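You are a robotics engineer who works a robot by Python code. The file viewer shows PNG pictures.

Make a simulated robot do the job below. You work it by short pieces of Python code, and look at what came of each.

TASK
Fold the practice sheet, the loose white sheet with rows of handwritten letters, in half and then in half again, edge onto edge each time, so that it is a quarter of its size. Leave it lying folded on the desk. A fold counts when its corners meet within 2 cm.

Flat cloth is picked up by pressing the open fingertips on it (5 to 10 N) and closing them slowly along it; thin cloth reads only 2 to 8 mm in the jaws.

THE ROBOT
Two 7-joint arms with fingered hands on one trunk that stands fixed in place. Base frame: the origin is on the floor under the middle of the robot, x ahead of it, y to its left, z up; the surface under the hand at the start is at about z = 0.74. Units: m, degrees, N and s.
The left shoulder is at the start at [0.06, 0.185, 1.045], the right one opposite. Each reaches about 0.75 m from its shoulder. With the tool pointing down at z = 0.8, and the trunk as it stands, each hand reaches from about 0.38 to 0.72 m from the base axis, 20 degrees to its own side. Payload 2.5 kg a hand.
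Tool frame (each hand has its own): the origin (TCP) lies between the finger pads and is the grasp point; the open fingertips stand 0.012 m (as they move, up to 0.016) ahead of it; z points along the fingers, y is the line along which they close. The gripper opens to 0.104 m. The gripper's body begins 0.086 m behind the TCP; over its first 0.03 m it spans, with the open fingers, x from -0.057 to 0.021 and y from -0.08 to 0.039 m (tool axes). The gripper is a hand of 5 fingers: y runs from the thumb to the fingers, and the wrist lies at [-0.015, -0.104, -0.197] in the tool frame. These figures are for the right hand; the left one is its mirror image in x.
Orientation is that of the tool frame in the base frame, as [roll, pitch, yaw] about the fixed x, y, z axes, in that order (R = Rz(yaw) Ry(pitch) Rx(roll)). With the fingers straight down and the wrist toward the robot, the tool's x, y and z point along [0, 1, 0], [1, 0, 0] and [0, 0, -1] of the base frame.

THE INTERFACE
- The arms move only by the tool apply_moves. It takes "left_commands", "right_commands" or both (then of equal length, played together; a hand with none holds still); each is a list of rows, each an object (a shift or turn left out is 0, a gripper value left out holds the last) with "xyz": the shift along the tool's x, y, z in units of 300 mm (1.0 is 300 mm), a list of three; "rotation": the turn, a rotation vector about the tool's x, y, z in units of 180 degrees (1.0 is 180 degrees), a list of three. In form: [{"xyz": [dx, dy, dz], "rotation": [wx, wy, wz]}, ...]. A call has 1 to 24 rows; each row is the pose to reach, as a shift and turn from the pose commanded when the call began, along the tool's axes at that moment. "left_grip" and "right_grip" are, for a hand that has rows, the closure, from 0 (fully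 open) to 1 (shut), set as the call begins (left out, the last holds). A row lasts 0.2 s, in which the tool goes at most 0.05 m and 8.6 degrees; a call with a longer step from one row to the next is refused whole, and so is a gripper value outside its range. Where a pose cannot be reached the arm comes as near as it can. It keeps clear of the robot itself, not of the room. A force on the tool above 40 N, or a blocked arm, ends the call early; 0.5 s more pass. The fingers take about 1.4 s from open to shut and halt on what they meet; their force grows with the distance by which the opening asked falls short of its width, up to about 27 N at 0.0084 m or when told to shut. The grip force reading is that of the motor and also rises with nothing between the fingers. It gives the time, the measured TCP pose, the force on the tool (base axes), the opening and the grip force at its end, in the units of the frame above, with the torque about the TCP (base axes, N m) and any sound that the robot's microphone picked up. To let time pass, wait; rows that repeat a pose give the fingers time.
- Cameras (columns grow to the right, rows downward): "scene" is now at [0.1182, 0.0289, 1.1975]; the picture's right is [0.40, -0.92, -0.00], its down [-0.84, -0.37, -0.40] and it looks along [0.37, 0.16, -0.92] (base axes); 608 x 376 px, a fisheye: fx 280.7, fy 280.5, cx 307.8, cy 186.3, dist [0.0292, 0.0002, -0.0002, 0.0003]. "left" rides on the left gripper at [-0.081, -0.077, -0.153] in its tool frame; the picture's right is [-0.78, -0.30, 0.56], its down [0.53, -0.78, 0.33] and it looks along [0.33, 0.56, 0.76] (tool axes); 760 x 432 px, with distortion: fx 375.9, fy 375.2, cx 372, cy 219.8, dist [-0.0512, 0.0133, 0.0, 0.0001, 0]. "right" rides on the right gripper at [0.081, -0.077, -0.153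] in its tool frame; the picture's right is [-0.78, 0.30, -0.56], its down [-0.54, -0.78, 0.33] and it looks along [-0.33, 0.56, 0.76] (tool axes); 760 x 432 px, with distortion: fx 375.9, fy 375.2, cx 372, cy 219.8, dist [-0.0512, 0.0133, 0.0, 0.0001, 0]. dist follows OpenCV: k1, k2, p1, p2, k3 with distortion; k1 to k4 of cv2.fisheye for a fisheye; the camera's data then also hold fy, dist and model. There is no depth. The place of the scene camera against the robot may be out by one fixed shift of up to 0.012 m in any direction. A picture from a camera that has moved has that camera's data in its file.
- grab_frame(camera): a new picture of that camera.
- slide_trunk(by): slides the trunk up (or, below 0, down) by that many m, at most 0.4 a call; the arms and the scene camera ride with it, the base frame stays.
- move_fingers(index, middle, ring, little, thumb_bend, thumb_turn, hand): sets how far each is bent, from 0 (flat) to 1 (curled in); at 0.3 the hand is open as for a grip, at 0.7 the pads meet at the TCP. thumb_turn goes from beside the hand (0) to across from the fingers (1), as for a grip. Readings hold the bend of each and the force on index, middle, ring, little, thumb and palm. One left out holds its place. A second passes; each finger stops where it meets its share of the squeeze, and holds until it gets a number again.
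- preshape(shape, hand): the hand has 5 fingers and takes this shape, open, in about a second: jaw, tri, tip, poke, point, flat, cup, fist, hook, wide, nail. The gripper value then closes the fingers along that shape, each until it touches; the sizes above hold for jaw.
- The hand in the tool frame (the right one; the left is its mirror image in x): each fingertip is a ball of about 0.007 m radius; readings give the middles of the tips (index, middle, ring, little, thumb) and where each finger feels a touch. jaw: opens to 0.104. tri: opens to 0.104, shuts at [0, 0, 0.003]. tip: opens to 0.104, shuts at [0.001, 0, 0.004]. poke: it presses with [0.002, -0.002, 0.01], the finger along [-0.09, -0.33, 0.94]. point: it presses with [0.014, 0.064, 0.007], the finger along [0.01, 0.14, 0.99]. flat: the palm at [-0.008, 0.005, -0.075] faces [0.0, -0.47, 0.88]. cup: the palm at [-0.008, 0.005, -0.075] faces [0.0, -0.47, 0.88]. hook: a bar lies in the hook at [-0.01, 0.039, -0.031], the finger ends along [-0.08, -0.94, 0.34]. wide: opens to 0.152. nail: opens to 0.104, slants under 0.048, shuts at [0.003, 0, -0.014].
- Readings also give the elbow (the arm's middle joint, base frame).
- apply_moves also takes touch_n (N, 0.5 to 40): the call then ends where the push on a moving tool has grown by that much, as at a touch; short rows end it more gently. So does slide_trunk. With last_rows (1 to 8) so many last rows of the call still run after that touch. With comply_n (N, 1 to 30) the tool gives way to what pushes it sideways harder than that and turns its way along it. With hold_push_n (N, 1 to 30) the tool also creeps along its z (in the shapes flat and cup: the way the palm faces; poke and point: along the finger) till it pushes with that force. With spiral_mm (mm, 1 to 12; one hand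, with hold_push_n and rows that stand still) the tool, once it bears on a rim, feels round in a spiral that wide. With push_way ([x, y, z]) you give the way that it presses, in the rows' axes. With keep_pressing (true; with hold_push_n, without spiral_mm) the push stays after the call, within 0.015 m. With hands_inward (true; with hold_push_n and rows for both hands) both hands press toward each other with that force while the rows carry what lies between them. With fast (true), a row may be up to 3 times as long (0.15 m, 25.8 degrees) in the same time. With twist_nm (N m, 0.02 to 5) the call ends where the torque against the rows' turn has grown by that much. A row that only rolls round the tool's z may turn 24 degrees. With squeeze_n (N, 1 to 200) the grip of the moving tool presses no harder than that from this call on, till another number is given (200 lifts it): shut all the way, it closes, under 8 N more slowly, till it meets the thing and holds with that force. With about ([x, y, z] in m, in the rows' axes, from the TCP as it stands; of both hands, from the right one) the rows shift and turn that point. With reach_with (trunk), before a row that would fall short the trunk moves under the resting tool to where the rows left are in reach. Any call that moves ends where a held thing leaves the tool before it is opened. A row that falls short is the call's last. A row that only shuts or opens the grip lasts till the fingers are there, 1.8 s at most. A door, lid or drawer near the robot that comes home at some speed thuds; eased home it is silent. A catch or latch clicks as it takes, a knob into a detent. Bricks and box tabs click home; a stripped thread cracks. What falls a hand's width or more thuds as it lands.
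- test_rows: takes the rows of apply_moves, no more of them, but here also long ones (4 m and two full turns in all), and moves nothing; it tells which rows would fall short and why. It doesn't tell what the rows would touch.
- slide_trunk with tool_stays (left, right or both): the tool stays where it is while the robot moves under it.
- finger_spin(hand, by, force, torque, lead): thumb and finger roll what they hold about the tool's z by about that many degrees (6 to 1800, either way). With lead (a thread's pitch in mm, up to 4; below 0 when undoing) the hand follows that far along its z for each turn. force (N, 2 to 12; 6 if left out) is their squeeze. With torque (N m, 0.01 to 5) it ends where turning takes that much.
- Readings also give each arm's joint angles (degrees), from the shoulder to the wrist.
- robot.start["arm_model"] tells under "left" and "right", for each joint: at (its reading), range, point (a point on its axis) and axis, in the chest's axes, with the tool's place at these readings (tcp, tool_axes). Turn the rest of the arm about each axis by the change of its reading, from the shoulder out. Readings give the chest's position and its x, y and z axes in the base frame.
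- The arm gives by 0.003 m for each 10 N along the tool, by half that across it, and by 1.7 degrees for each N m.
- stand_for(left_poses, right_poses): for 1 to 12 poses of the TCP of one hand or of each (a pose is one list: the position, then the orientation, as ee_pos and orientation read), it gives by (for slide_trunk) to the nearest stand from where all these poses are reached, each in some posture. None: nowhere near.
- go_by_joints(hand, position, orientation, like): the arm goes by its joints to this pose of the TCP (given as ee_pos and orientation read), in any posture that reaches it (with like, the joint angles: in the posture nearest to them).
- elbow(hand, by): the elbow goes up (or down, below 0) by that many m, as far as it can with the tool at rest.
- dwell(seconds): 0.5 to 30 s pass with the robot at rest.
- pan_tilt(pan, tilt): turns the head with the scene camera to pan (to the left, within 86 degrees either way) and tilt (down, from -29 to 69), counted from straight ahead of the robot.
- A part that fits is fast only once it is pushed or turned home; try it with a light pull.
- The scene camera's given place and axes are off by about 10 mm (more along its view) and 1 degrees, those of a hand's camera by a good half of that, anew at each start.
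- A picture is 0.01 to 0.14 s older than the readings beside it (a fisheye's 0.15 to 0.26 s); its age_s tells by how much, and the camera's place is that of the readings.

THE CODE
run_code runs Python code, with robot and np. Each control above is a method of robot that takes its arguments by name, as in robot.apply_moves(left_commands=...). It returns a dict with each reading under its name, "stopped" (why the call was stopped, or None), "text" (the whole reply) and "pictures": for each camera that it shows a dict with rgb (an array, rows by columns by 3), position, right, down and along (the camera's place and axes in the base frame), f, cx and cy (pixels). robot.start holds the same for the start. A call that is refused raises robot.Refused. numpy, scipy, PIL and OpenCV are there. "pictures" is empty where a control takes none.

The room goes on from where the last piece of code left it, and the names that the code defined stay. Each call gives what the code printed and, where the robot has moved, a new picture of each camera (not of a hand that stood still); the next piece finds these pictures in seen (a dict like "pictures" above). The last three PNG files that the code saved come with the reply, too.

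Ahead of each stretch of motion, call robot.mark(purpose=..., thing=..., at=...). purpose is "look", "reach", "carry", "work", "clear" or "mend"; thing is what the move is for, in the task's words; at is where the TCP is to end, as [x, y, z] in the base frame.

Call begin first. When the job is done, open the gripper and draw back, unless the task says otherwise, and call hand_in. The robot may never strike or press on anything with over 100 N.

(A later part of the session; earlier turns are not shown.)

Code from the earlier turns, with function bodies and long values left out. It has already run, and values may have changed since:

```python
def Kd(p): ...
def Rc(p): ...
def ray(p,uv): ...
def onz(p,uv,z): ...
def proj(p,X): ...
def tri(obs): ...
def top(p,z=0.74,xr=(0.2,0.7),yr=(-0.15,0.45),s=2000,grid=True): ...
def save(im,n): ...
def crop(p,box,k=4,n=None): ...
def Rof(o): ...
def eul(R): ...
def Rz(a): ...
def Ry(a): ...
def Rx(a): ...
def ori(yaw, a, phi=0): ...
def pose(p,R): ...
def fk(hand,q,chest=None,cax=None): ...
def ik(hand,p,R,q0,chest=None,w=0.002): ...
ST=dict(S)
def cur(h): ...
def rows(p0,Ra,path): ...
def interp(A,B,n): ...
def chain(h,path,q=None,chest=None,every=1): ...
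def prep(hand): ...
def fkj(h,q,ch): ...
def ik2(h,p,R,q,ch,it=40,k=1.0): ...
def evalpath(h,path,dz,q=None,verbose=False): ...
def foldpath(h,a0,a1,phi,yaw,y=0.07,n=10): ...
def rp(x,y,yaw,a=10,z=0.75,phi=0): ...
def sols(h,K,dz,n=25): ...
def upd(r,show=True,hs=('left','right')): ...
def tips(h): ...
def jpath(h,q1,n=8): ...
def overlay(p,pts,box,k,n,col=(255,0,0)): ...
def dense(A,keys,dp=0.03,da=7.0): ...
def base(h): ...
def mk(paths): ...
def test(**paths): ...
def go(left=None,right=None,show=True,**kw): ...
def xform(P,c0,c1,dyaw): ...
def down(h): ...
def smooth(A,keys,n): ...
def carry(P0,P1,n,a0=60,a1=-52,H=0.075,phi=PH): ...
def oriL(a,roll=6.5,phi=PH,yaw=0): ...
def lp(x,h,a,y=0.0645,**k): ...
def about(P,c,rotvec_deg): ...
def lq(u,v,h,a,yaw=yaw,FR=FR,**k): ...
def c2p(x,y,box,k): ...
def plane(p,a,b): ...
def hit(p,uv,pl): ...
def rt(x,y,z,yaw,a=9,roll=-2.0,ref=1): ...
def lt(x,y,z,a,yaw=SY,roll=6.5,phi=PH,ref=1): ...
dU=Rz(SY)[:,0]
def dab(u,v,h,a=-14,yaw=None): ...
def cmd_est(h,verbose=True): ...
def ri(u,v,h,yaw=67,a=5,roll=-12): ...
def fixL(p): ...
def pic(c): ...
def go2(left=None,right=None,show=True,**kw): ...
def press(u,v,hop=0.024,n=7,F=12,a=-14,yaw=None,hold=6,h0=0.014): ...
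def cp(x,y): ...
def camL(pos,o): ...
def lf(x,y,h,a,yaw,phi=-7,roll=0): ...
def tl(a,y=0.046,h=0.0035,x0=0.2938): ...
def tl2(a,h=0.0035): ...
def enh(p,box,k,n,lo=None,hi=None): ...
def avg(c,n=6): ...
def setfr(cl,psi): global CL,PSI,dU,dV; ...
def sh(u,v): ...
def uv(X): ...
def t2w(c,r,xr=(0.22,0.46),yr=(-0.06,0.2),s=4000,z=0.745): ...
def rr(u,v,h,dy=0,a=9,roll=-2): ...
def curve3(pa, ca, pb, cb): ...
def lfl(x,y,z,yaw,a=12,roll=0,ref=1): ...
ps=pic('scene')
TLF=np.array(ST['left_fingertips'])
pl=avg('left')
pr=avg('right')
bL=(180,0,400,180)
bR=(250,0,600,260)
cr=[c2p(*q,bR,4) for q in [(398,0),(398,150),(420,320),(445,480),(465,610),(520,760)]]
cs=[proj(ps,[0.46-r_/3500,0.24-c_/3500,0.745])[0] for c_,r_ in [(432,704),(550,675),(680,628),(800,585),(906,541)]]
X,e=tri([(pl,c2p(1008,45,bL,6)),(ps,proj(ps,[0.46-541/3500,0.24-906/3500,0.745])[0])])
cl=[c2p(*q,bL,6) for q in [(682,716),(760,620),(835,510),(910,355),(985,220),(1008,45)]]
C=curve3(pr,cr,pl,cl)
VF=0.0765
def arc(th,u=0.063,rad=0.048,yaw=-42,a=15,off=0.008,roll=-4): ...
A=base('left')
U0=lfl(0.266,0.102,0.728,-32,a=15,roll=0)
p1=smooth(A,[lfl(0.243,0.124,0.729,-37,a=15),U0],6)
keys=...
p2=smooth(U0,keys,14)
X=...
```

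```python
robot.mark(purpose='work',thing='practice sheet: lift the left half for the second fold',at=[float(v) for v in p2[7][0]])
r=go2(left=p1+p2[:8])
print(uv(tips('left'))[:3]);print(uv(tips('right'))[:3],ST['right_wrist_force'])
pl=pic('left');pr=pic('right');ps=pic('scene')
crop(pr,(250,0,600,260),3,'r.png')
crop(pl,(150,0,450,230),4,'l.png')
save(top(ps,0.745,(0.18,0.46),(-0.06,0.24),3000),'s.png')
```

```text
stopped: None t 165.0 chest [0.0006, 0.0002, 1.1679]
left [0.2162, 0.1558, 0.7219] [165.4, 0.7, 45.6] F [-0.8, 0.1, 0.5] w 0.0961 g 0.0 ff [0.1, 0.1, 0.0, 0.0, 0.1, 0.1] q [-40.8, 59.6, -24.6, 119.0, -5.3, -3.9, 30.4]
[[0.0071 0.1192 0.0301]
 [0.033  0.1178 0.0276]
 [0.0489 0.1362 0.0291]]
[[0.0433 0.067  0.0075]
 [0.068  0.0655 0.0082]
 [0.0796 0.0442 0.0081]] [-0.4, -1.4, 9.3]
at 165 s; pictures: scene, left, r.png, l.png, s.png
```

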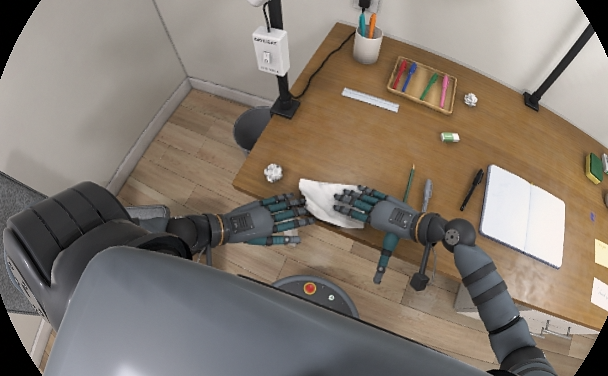

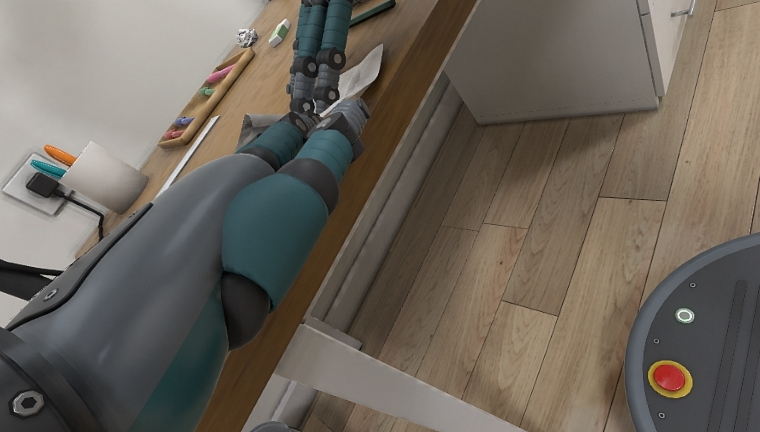

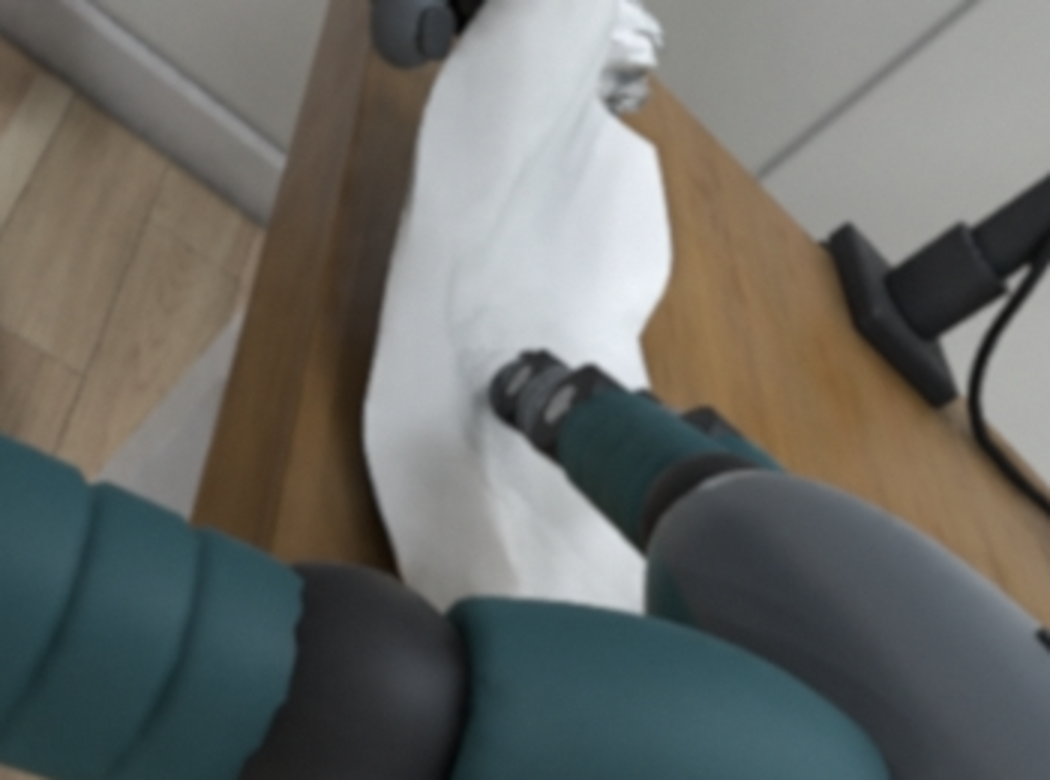

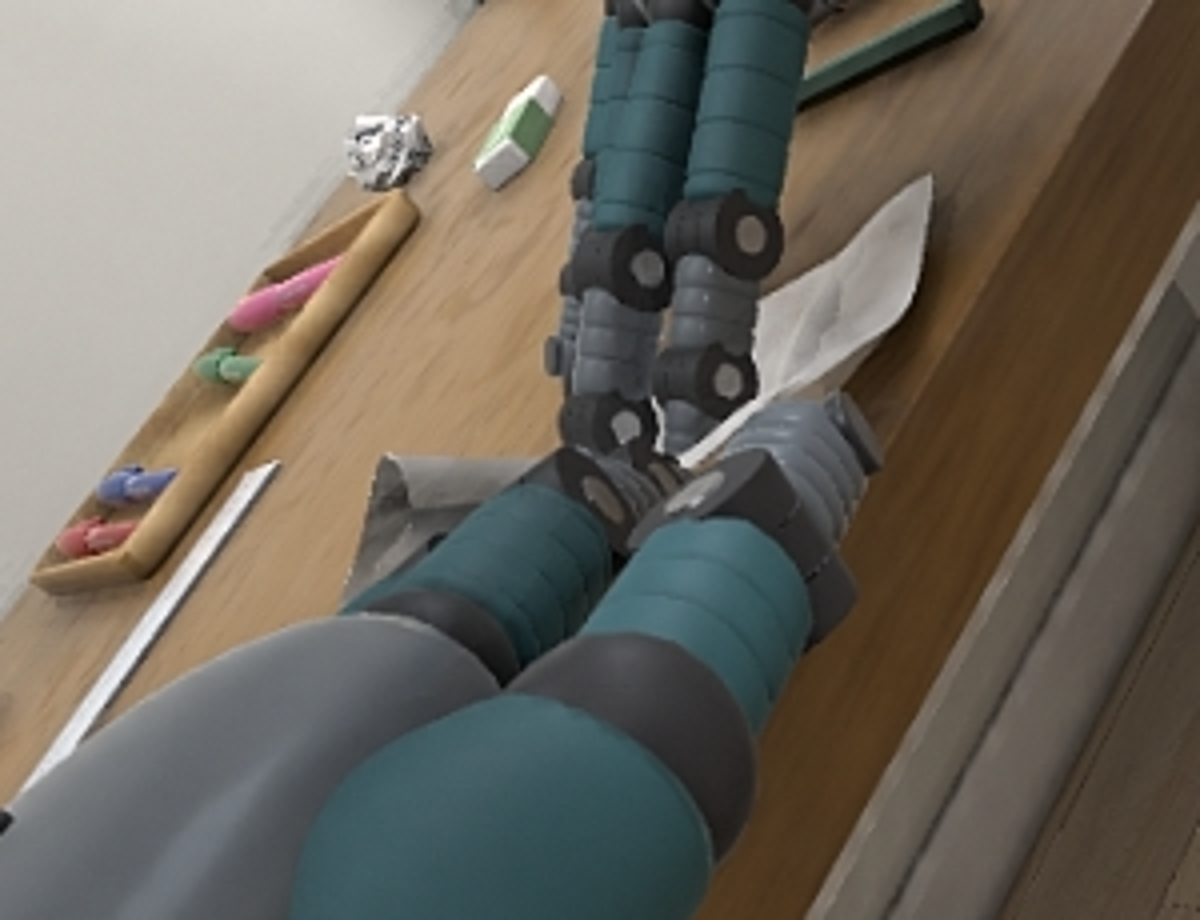

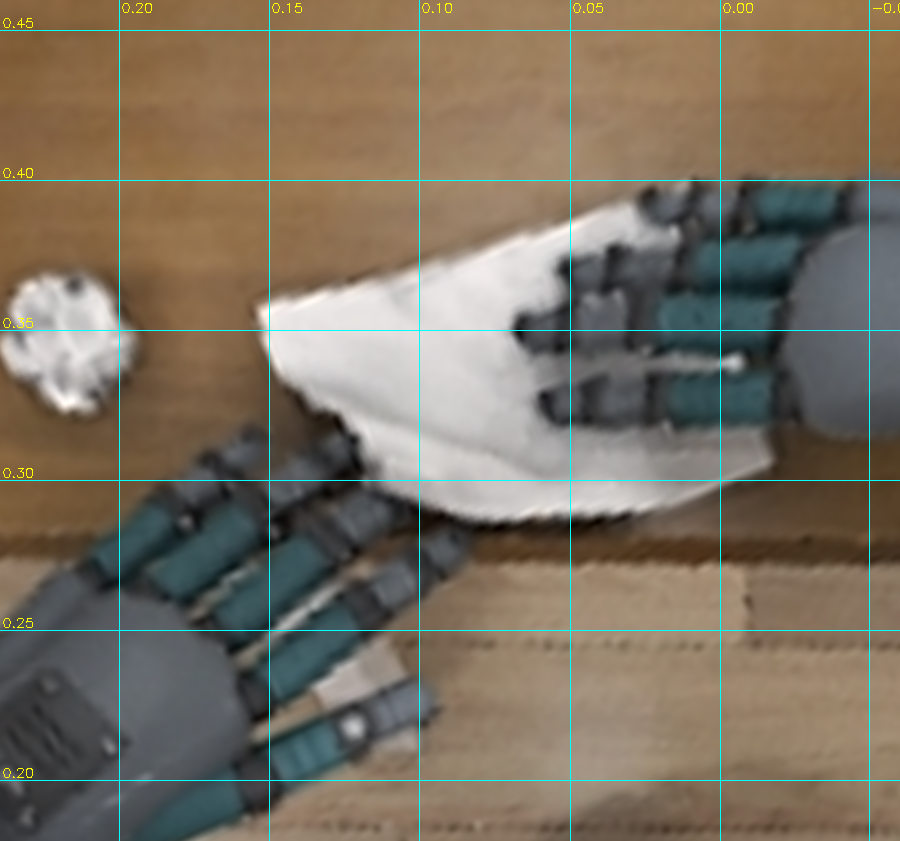

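```python
A=base('left')
keys=[arc(40,0.022,rad=0.052,yaw=-50,roll=0),arc(50,0.011,rad=0.053,yaw=-57,roll=0),arc(64,0.009,rad=0.053,yaw=-63,roll=0)]
p3=smooth(A,keys,7)
for P in p3:
    X=P[0]+TLF@P[1].T;print(np.round(uv(X)[1:4],3).tolist())
test(left=p3)
robot.mark(purpose='work',thing='practice sheet: turn the left half up along the middle line',at=[float(v) for v in p3[-1][0]])
r=go2(left=p3)
print(uv(tips('left'))[:4]);print(uv(tips('right'))[:3],ST['right_wrist_force'])
pl=pic('left');pr=pic('right');ps=pic('scene')
crop(pr,(250,0,600,260),3,'r.png')
crop(pl,(150,0,450,230),4,'l.png')
save(top(ps,0.745,(0.18,0.46),(-0.06,0.24),3000),'s.png')
```

```text
[[0.028, 0.12, 0.027], [0.042, 0.14, 0.022], [0.055, 0.171, 0.029]]
[[0.023, 0.121, 0.027], [0.039, 0.14, 0.023], [0.053, 0.171, 0.03]]
[[0.018, 0.121, 0.029], [0.034, 0.139, 0.025], [0.05, 0.169, 0.032]]
[[0.013, 0.119, 0.033], [0.03, 0.136, 0.029], [0.048, 0.164, 0.036]]
[[0.01, 0.115, 0.038], [0.028, 0.131, 0.033], [0.047, 0.158, 0.04]]
[[0.009, 0.11, 0.041], [0.028, 0.126, 0.037], [0.049, 0.152, 0.044]]
[[0.009, 0.107, 0.044], [0.028, 0.122, 0.04], [0.05, 0.148, 0.047]]
every row is in reach
left fingertips at the last pose, as now bent (base frame): [[0.251, 0.076, 0.789], [0.277, 0.077, 0.786], [0.292, 0.095, 0.788], [0.301, 0.126, 0.794], [0.206, 0.102, 0.8]]
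stopped: None t 167.4 chest [0.0009, 0.0001, 1.1683]
left [0.2219, 0.1578, 0.7391] [165.0, 0.6, 27.2] F [-0.2, 0.1, -0.7] w 0.0961 g 0.0 ff [0.0, 0.0, 0.1, 0.1, 0.0, 0.0] q [-4.4, 76.6, -60.3, 117.1, -7.9, 6.3, 39.4]
[[-0.0145  0.1159  0.0479]
 [ 0.0096  0.1064  0.0455]
 [ 0.0305  0.1189  0.047 ]
 [ 0.0504  0.1433  0.0529]]
[[0.0434 0.0669 0.0076]
 [0.0681 0.0655 0.0083]
 [0.0797 0.0441 0.0082]] [-1.6, -1.2, 10.4]
at 167 s; pictures: scene, left, r.png, l.png, s.png
```

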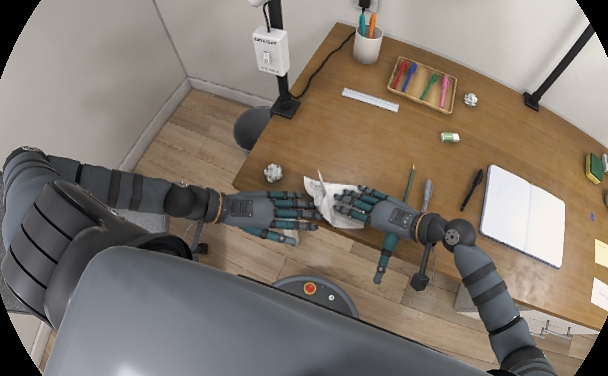

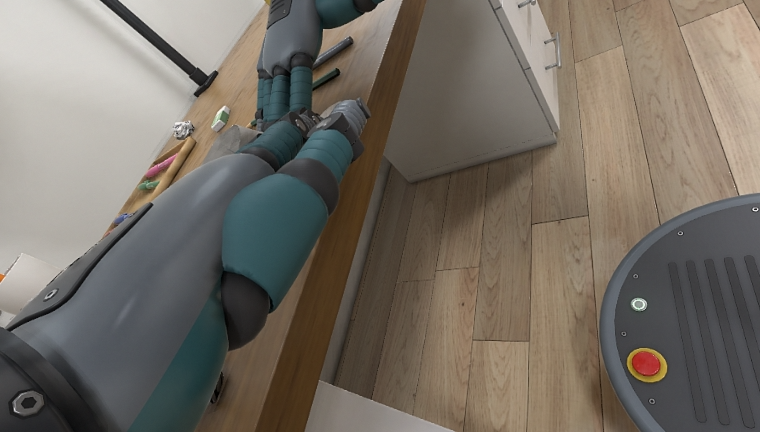

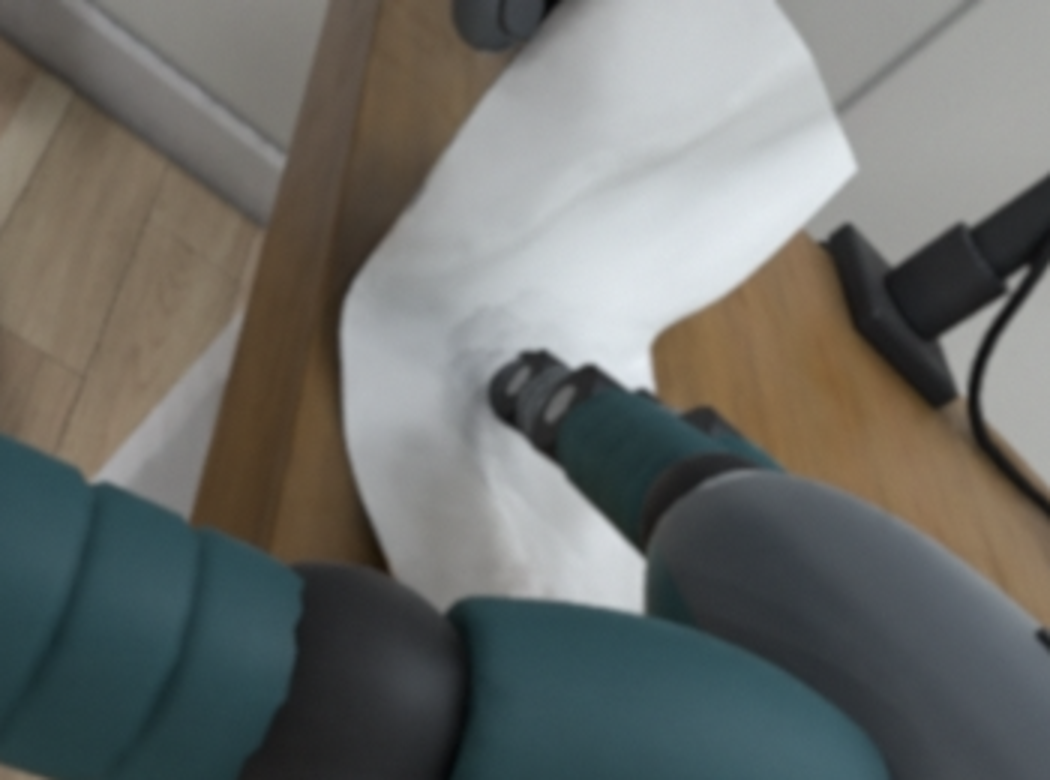

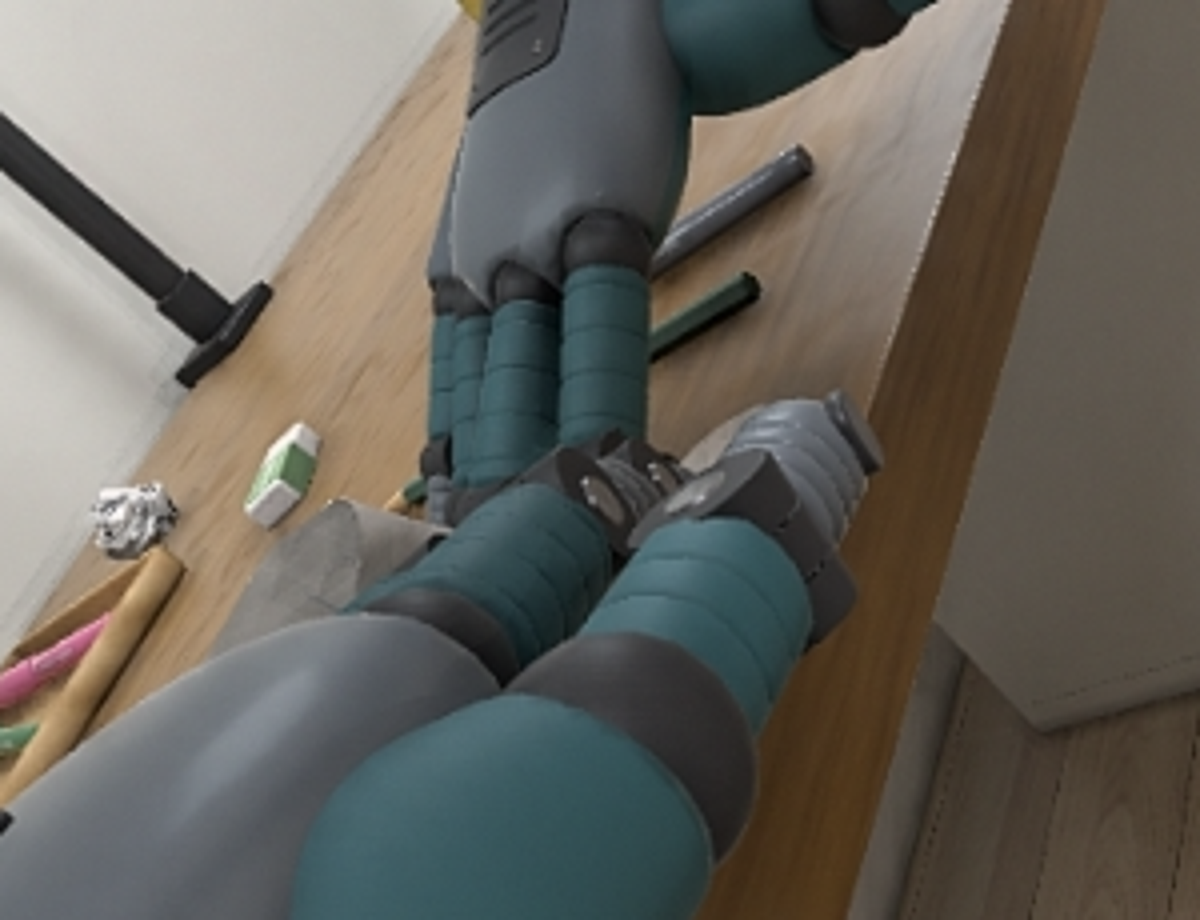

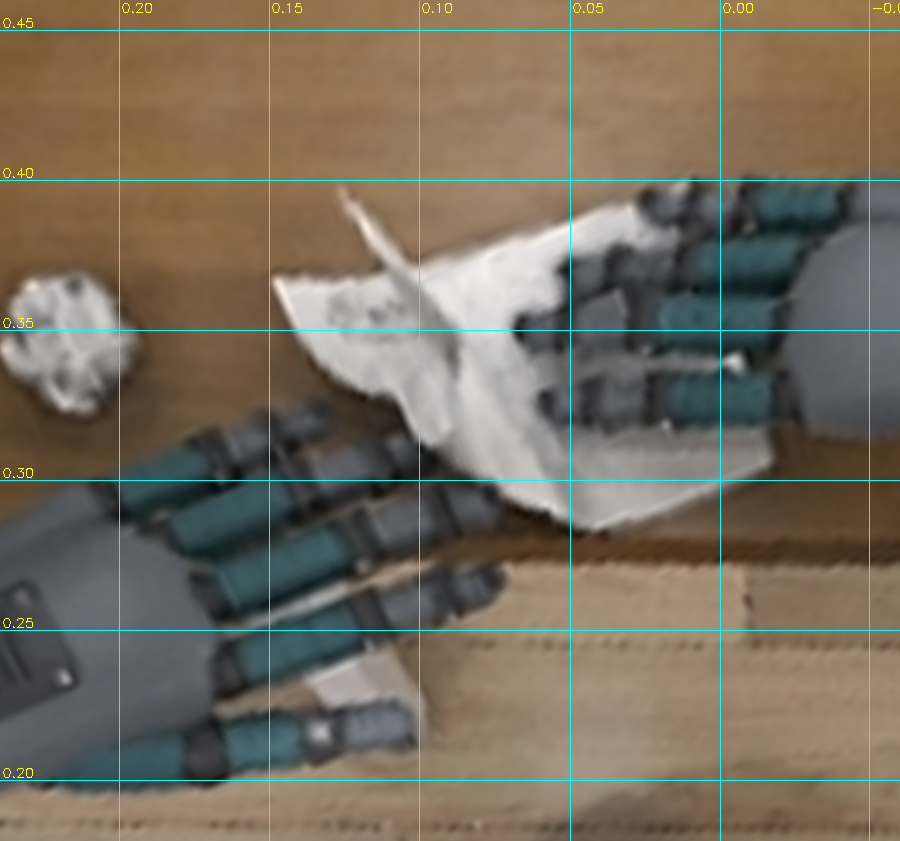

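```python
pl=avg('left');pr=avg('right');ps=avg('scene',10)
bs=(280,160,380,245);crop(ps,bs,12,'s.png')
bR=(330,0,560,210);enh(pr,bR,5,'r.png',60,235)
overlay(ps,np.r_[tips('left')[:4],tips('right')[:3]],bs,12,'s2.png')
print(ST['left_elbow'],pr['position'])
```

```text
[0.0629, 0.4413, 1.0887] [ 0.2212 -0.1266  0.8451]
at 167 s; pictures: s.png, r.png, s2.png
```

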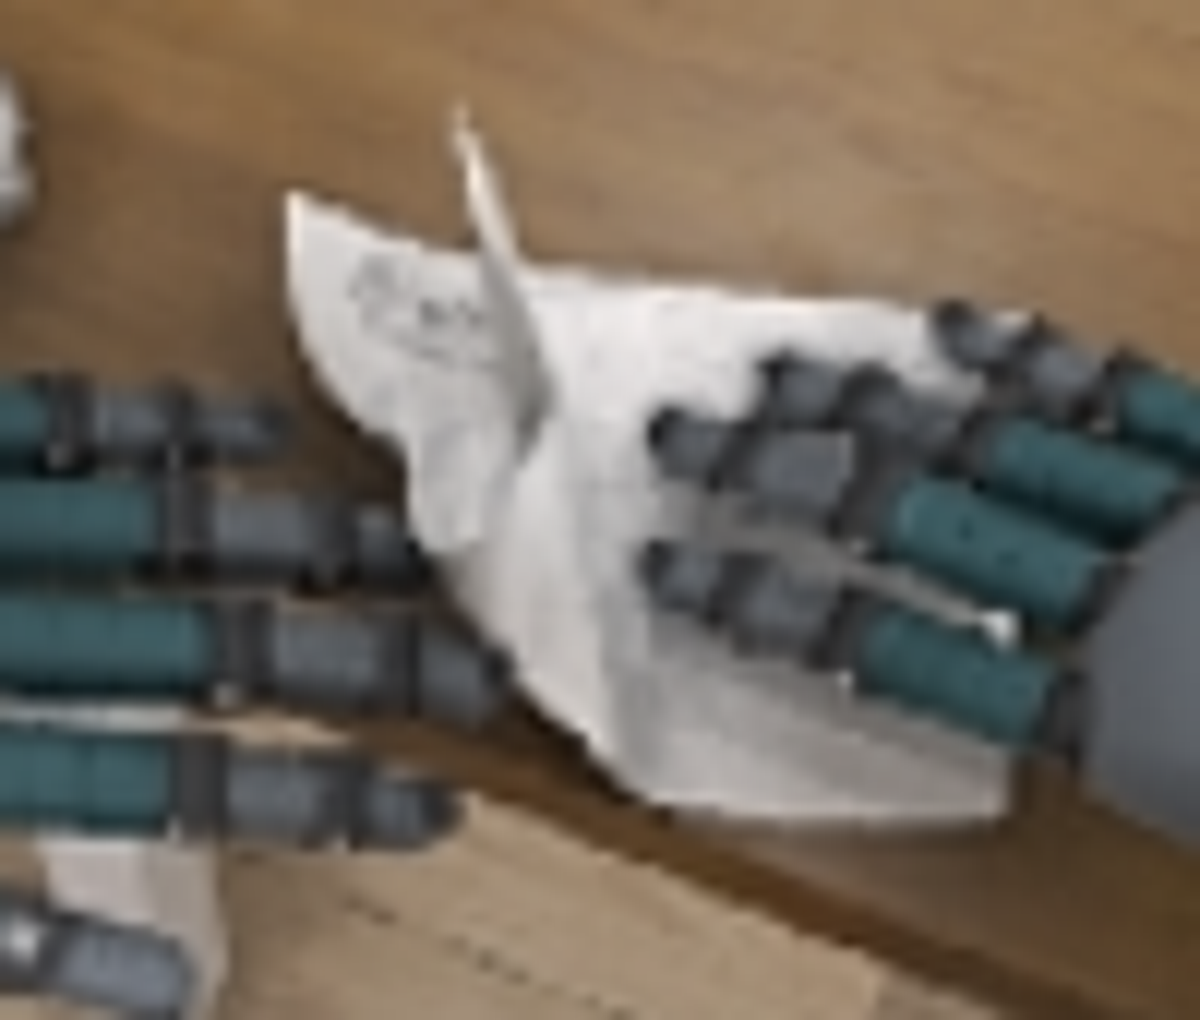

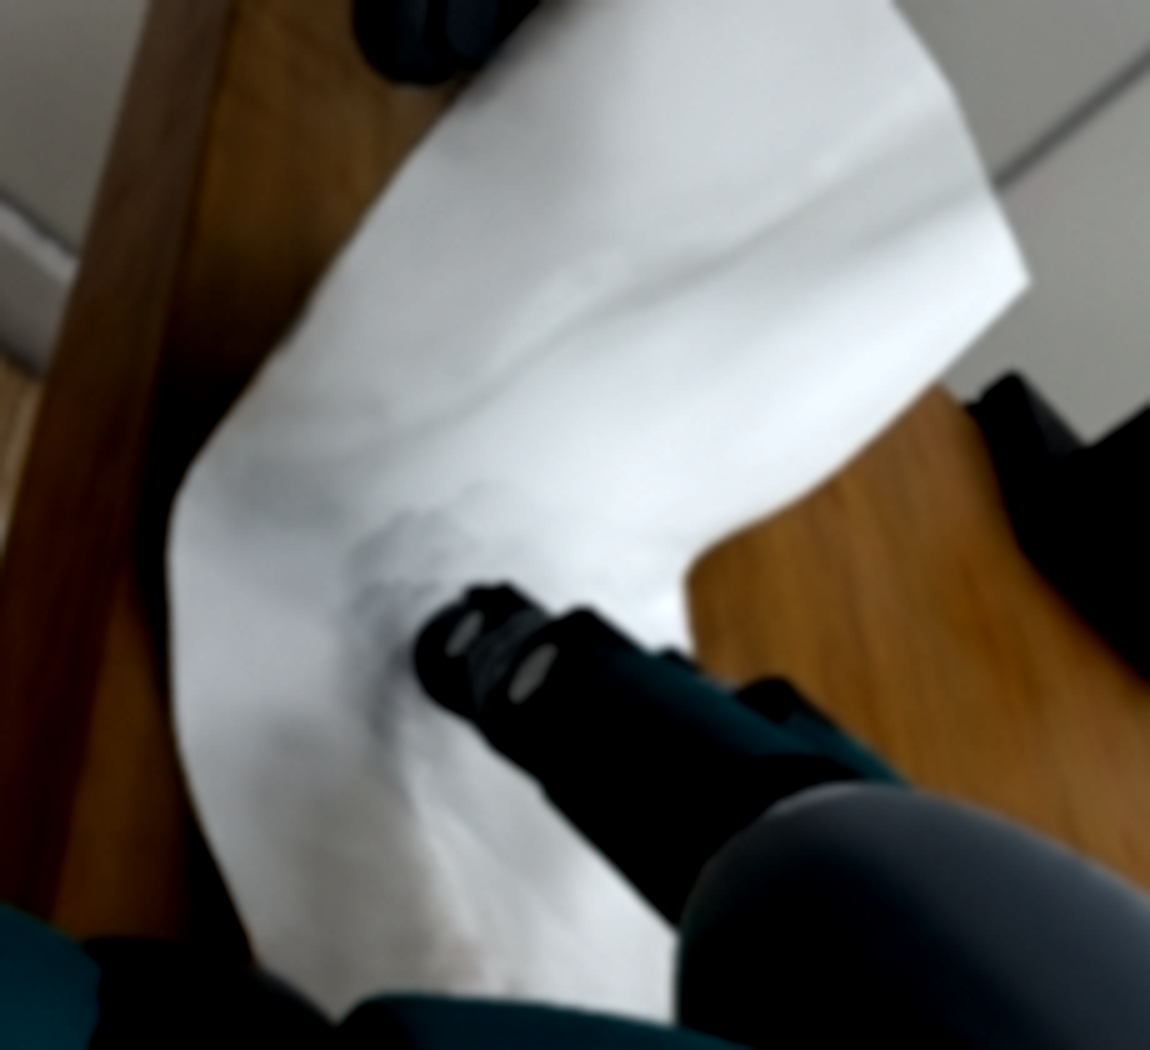

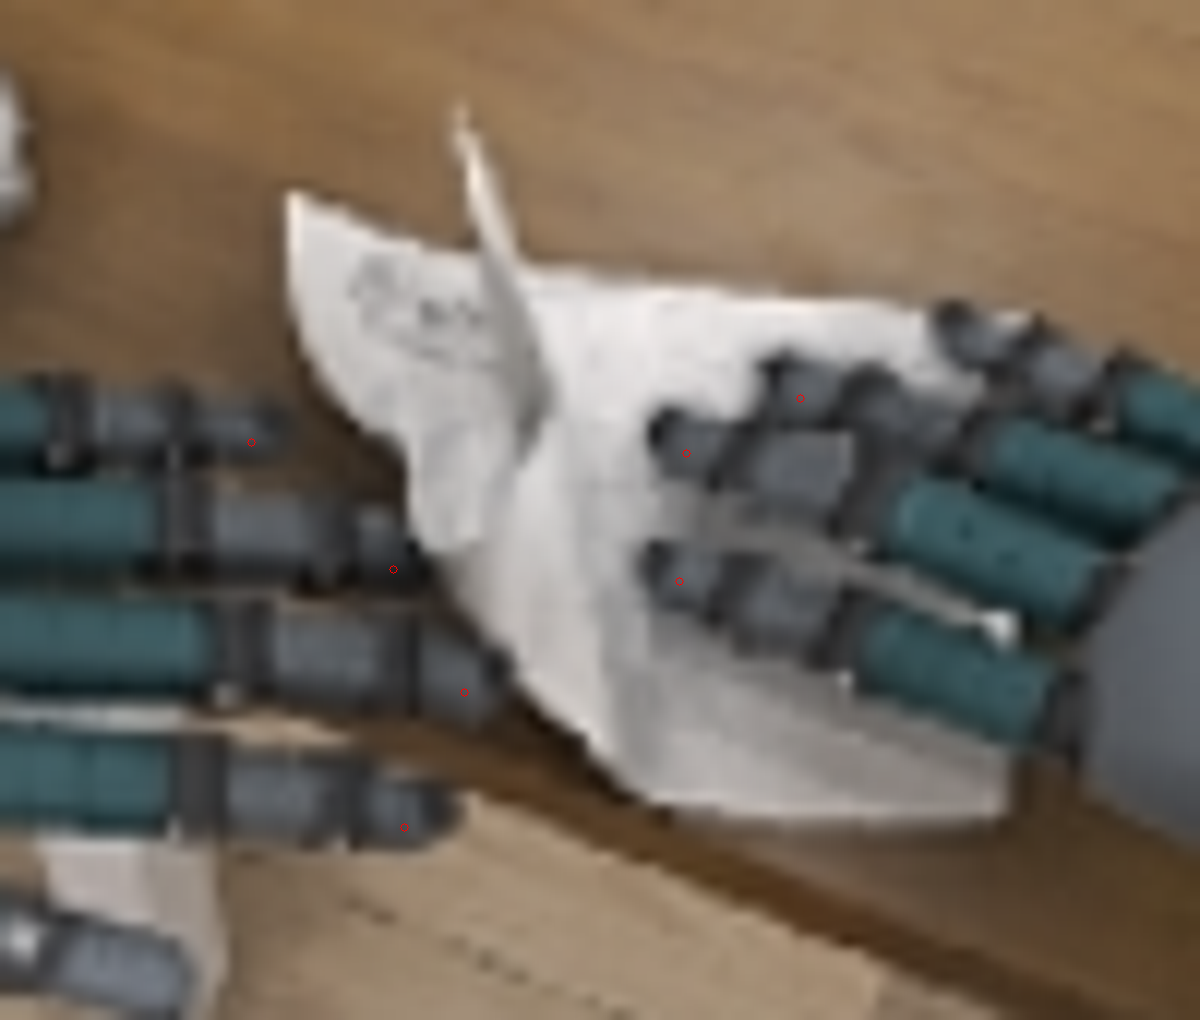

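```python
def fixS(p):
    p=dict(p);p['cy']-=1.3;p['cx']+=0.3;return p
pS=fixS(ps)
X,e=tri([(pr,c2p(1030,283,bR,5)),(pS,c2p(460,105,bs,12))]);print('UL',uv(X),e)
cr=[c2p(*q,bR,5) for q in [(545,0),(460,95),(400,170),(300,315),(185,480),(168,560),(178,740),(255,960)]]
cs=[c2p(*q,bs,12) for q in [(445,555),(470,620),(520,680),(590,740),(650,805),(760,818),(870,822),(1005,815)]]
C=curve3(pr,cr,pS,cs);print(np.c_[uv(C[:,:3]),C[:,3]])
cr=[c2p(*q,bR,5) for q in [(895,0),(950,90),(1030,283)]]
cs=[c2p(*q,bs,12) for q in [(470,550),(510,480),(550,400),(520,270),(460,105)]]
C=curve3(pr,cr,pS,cs);print(np.c_[uv(C[:,:3]),C[:,3]])
for z in [0.745,0.755,0.765,0.775,0.785,0.795,0.805]:
    print(z,np.round(uv(onz(pS,[c2p(*q,bs,12) for q in [(290,190),(295,320),(360,425),(405,440),(420,545),(470,550)]],z))[:,:2],3).tolist())
for z in [0.74,0.745,0.75]: print(uv(onz(pr,[c2p(690,570,bR,5)],z)))
```

```text
UL [[0.1093 0.1092 0.0601]] [array([-1.1, -0.6]), array([ 0.3, -0.3])]
[[-0.0195  0.0607  0.0668  0.0348]
 [ 0.012   0.0992  0.0427  0.0211]
 [ 0.0048  0.0894  0.0373  0.018 ]
 [ 0.      0.0798  0.024   0.0071]
 [-0.0013  0.073   0.0054  1.6255]
 [ 0.0056  0.0746 -0.0064  0.0304]
 [ 0.0606  0.1049 -0.0635  0.0018]
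 [-0.0003  0.0207 -0.0033  0.0778]]
[[0.0425 0.0971 0.0754 0.0695]
 [0.0577 0.0967 0.0729 0.0516]
 [0.1093 0.1092 0.0601 2.8174]]
0.745 [[0.118, 0.14], [0.091, 0.139], [0.07, 0.126], [0.068, 0.118], [0.047, 0.114], [0.046, 0.105]]
0.755 [[0.113, 0.14], [0.087, 0.138], [0.066, 0.126], [0.064, 0.118], [0.044, 0.115], [0.043, 0.106]]
0.765 [[0.108, 0.14], [0.082, 0.138], [0.062, 0.126], [0.06, 0.118], [0.04, 0.115], [0.039, 0.106]]
0.775 [[0.103, 0.14], [0.078, 0.138], [0.058, 0.126], [0.056, 0.118], [0.036, 0.115], [0.036, 0.106]]
0.785 [[0.099, 0.139], [0.074, 0.137], [0.054, 0.126], [0.052, 0.118], [0.033, 0.115], [0.032, 0.107]]
0.795 [[0.094, 0.139], [0.069, 0.137], [0.05, 0.126], [0.048, 0.118], [0.029, 0.115], [0.029, 0.107]]
0.805 [[0.089, 0.139], [0.065, 0.137], [0.046, 0.126], [0.044, 0.118], [0.026, 0.115], [0.025, 0.107]]
[[0.1131 0.1083 0.    ]]
[[0.1021 0.1002 0.005 ]]
[[0.0911 0.0922 0.01  ]]
at 167 s; pictures: none, as the robot has not moved
```

```python
def arcr(th,rad,u,yaw,ref=2,a=15,roll=0):
    t=np.radians(th);return lfl(*sh(u,0.0755+rad*np.cos(t)),0.74+rad*np.sin(t),yaw,a=a,roll=roll,ref=ref)
A=base('left');X=uv(A[0]+TLF@A[1].T);print(X)
keys=[arcr(58,0.058,0.027,-69,roll=-3),arcr(75,0.055,0.026,-74,roll=-6),arcr(90,0.053,0.025,-76,roll=-8)]
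p4=smooth(A,keys,7)
for P in p4:
    X=P[0]+TLF@P[1].T;print(np.round(uv(X)[:4],3).tolist(),np.round(X[3],3))
test(left=p4)
```

```text
[[-0.0139  0.1181  0.0421]
 [ 0.009   0.1069  0.0441]
 [ 0.0284  0.1219  0.0399]
 [ 0.0498  0.1477  0.0468]
 [-0.0517  0.1576  0.0594]]
[[-0.014, 0.115, 0.045], [0.008, 0.103, 0.047], [0.028, 0.118, 0.042], [0.05, 0.143, 0.049]] [0.301 0.126 0.789]
[[-0.015, 0.112, 0.049], [0.007, 0.099, 0.05], [0.028, 0.113, 0.045], [0.051, 0.137, 0.052]] [0.303 0.121 0.792]
[[-0.015, 0.107, 0.053], [0.007, 0.094, 0.054], [0.027, 0.107, 0.049], [0.051, 0.131, 0.055]] [0.306 0.115 0.795]
[[-0.015, 0.103, 0.057], [0.006, 0.089, 0.057], [0.027, 0.101, 0.051], [0.052, 0.124, 0.057]] [0.31  0.108 0.797]
[[-0.016, 0.097, 0.059], [0.005, 0.082, 0.059], [0.026, 0.094, 0.053], [0.052, 0.115, 0.058]] [0.313 0.101 0.798]
[[-0.016, 0.089, 0.06], [0.004, 0.073, 0.06], [0.026, 0.084, 0.053], [0.053, 0.105, 0.057]] [0.317 0.091 0.797]
[[-0.016, 0.081, 0.061], [0.004, 0.065, 0.06], [0.025, 0.076, 0.053], [0.052, 0.096, 0.057]] [0.321 0.083 0.797]
every row is in reach
left fingertips at the last pose, as now bent (base frame): [[0.263, 0.041, 0.808], [0.288, 0.036, 0.802], [0.307, 0.051, 0.801], [0.323, 0.079, 0.804], [0.227, 0.077, 0.823]]
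at 167 s; pictures: scene
```

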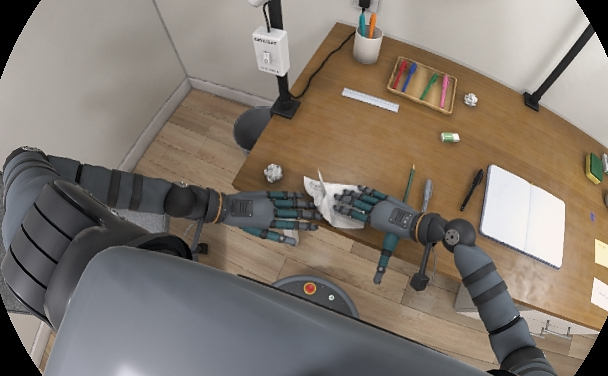

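```python
TLF=np.array(ST['left_fingertips']);print(TLF,ST['left_bend'])
A=base('left');X=uv(A[0]+TLF@A[1].T);print(X)
keys=[arcr(60,0.060,0.028,-69,roll=-4),arcr(75,0.057,0.027,-74,roll=-8),arcr(90,0.054,0.026,-76,roll=-10)]
p4=smooth(A,keys,7)
for P in p4:
    X=P[0]+TLF@P[1].T;print(np.round(uv(X)[:4],3).tolist(),np.round(X[3],3))
robot.mark(purpose='work',thing='practice sheet: turn the left half up along the middle line',at=[float(v) for v in p4[-1][0]])
r=go2(left=p4)
print(uv(tips('left'))[:4]);print(uv(tips('right'))[:3],ST['right_wrist_force'])
pl=pic('left');pr=avg('right',3);ps=avg('scene',8)
crop(ps,bs,12,'s.png');enh(pr,bR,5,'r.png',60,235)
```

```text
[[-0.0119  0.0954 -0.0248]
 [ 0.0113  0.1061 -0.0197]
 [ 0.0332  0.0964 -0.0241]
 [ 0.0552  0.0763 -0.0359]
 [-0.0413  0.0568 -0.0465]] [0.01, 0.0, 0.0, 0.0, 0.7, 0.0]
[[-0.0149  0.1163  0.0483]
 [ 0.0092  0.1067  0.0462]
 [ 0.0301  0.119   0.0479]
 [ 0.0501  0.1433  0.0541]
 [-0.0479  0.1564  0.0593]]
[[-0.016, 0.114, 0.05], [0.008, 0.104, 0.047], [0.03, 0.116, 0.049], [0.05, 0.139, 0.055]] [0.302 0.122 0.795]
[[-0.016, 0.111, 0.052], [0.007, 0.1, 0.049], [0.029, 0.111, 0.05], [0.05, 0.134, 0.055]] [0.304 0.117 0.795]
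[[-0.017, 0.108, 0.055], [0.006, 0.096, 0.051], [0.028, 0.106, 0.052], [0.051, 0.128, 0.056]] [0.307 0.112 0.796]
[[-0.017, 0.105, 0.058], [0.005, 0.092, 0.054], [0.028, 0.102, 0.054], [0.051, 0.123, 0.058]] [0.309 0.107 0.798]
[[-0.017, 0.1, 0.061], [0.004, 0.086, 0.056], [0.027, 0.095, 0.055], [0.052, 0.115, 0.058]] [0.313 0.101 0.798]
[[-0.017, 0.091, 0.062], [0.004, 0.077, 0.056], [0.027, 0.085, 0.055], [0.052, 0.105, 0.058]] [0.317 0.091 0.798]
[[-0.018, 0.083, 0.062], [0.003, 0.068, 0.056], [0.026, 0.075, 0.054], [0.052, 0.095, 0.056]] [0.32  0.081 0.796]
stopped: None t 169.2 chest [0.0009, 0.0002, 1.1682]
left [0.2426, 0.1286, 0.7534] [165.3, 10.4, 14.0] F [0.5, 0.3, 1.3] w 0.0961 g 0.0 ff [0.1, 0.0, 0.0, 0.1, 0.0, 0.0] q [47.6, 70.3, -103.7, 110.2, -37.8, 20.4, 83.2]
[[-0.0176  0.0828  0.063 ]
 [ 0.003   0.0681  0.0566]
 [ 0.0261  0.0755  0.0544]
 [ 0.0517  0.0945  0.0566]]
[[0.0433 0.0669 0.0077]
 [0.068  0.0655 0.0084]
 [0.0797 0.0442 0.0083]] [-1.7, -2.4, 9.9]
at 169 s; pictures: scene, left, s.png, r.png
```

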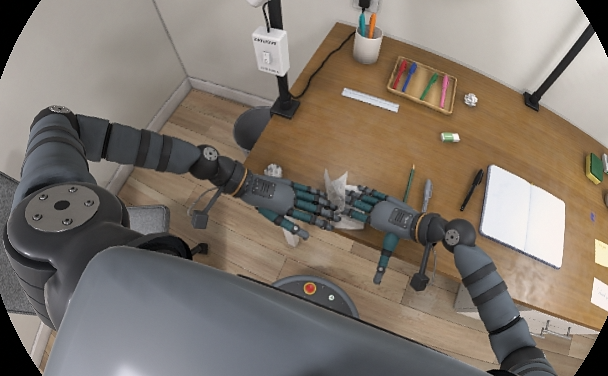

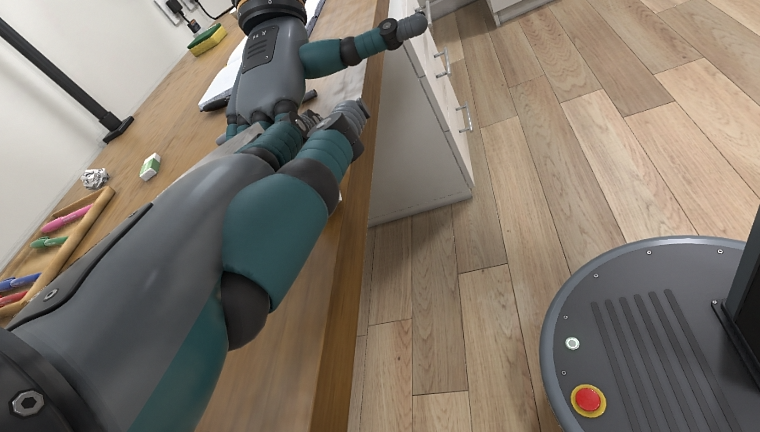

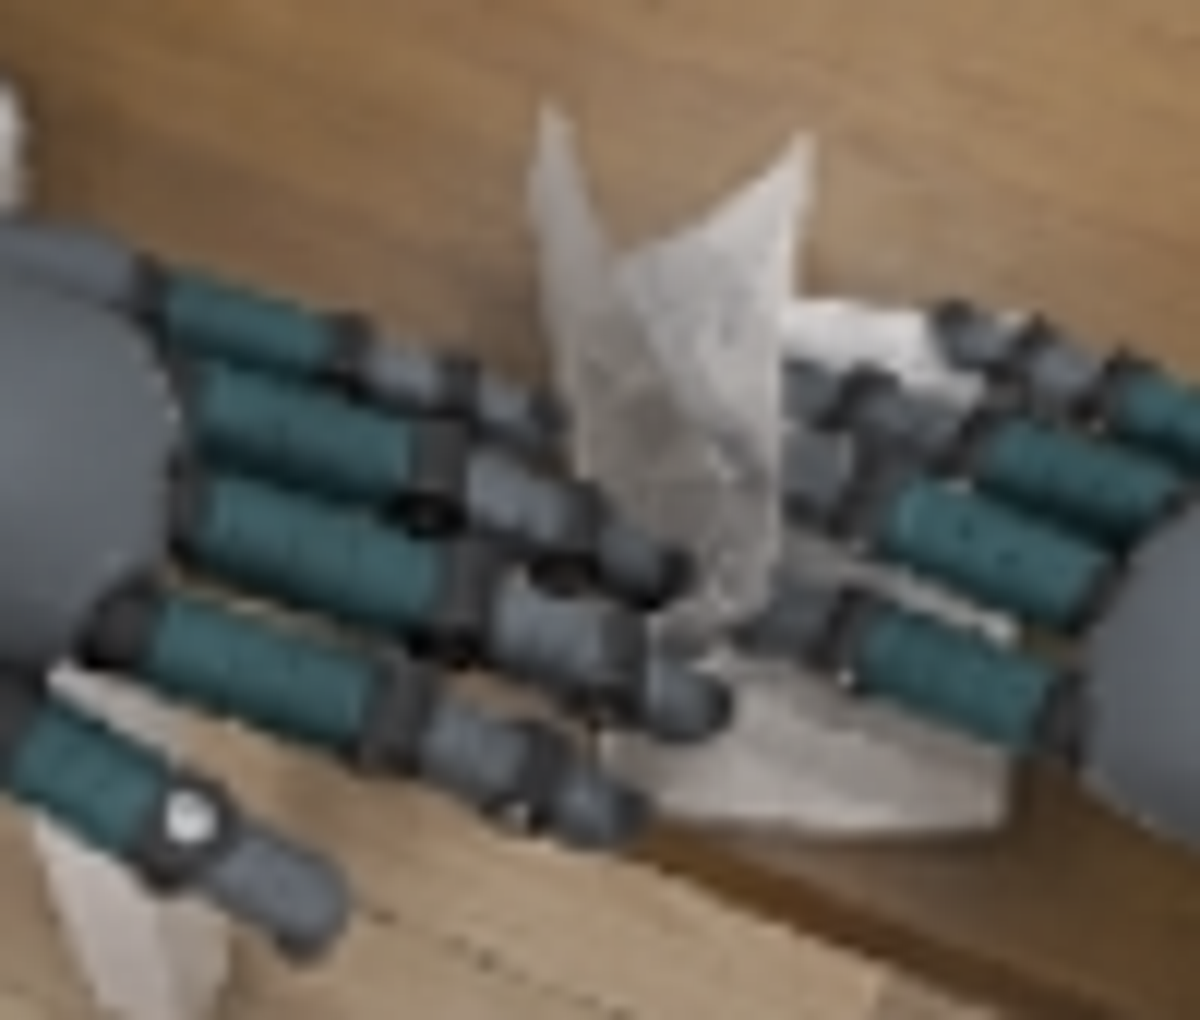

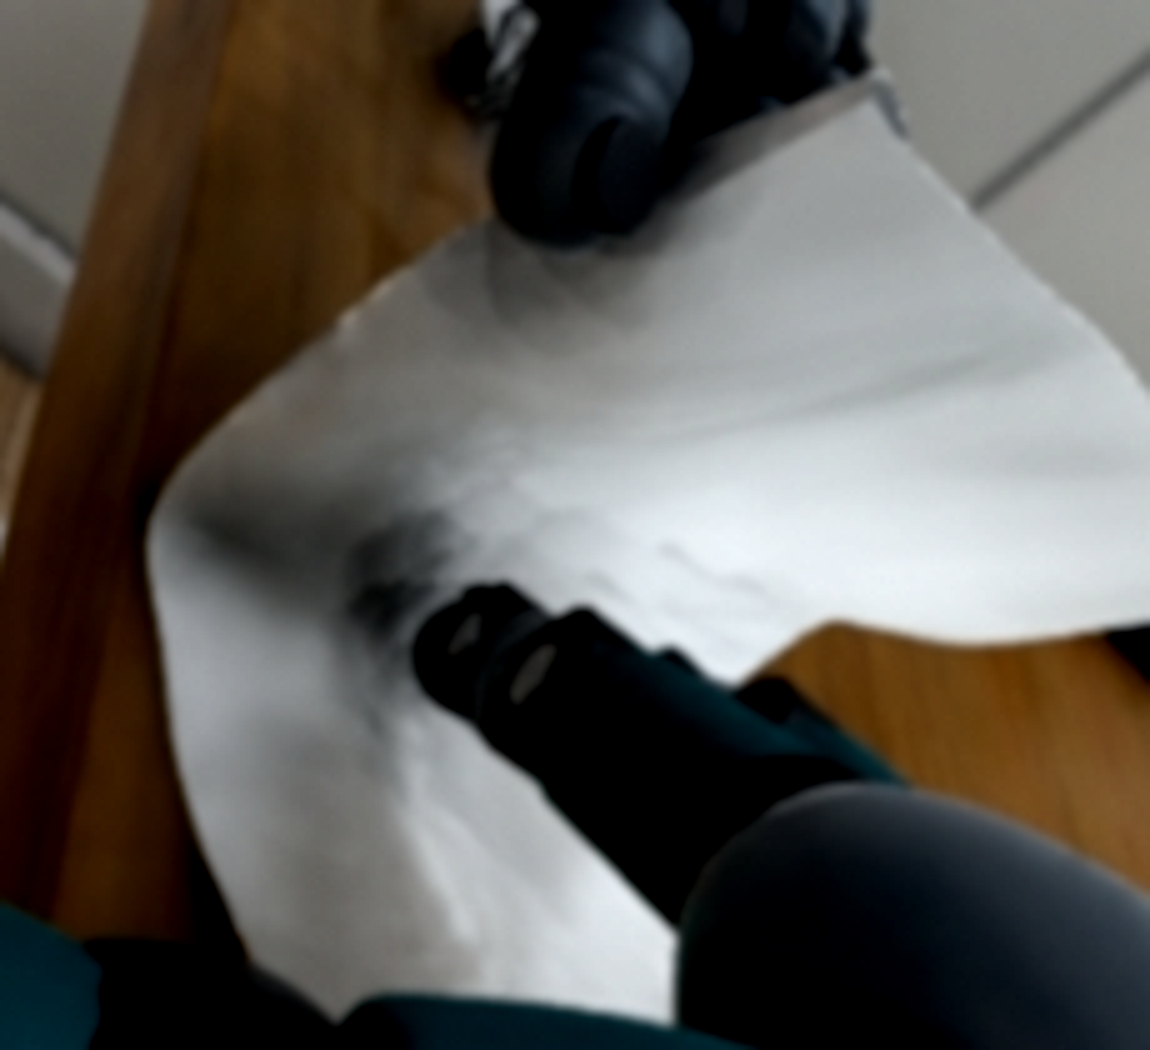

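```python
pS=fixS(ps)
def onplane_u(p,q,u):
    n=np.r_[dU,0];return hit(p,q,(n,np.r_[sh(u,0.07),0.74]))
for u in [0.100,0.105]:
    print(u,np.round(uv([onplane_u(pr,c2p(*q,bR,5),u) for q in [(730,685),(780,650),(830,622),(900,636),(970,645),(1150,622)]]),3).tolist())
X,e=tri([(pr,c2p(878,72,bR,5)),(pS,c2p(760,610,bs,12))]);print('CL',uv(X),e)
for u in [0.105,0.11,0.115]:
    print(u,np.round(uv([onplane_u(pS,c2p(*q,bs,12),u) for q in [(550,100),(805,130)]]),3).tolist())
enh(pr,(330,0,630,210),4,'r.png',60,235)
print(ST['left_elbow'])
```

```text
0.1 [[0.1, 0.079, 0.005], [0.1, 0.079, 0.014], [0.1, 0.078, 0.022], [0.1, 0.069, 0.029], [0.1, 0.062, 0.037], [0.1, 0.051, 0.056]]
0.105 [[0.105, 0.082, 0.003], [0.105, 0.082, 0.012], [0.105, 0.081, 0.02], [0.105, 0.072, 0.028], [0.105, 0.065, 0.035], [0.105, 0.054, 0.055]]
CL [[0.0117 0.0615 0.0777]] [array([0.9, 0.6]), array([-0.2,  0.2])]
0.105 [[0.105, 0.094, 0.071], [0.105, 0.05, 0.062]]
0.11 [[0.11, 0.094, 0.061], [0.11, 0.048, 0.052]]
0.115 [[0.115, 0.093, 0.051], [0.115, 0.047, 0.042]]
[0.1368, 0.4333, 1.092]
at 169 s; pictures: r.png
```

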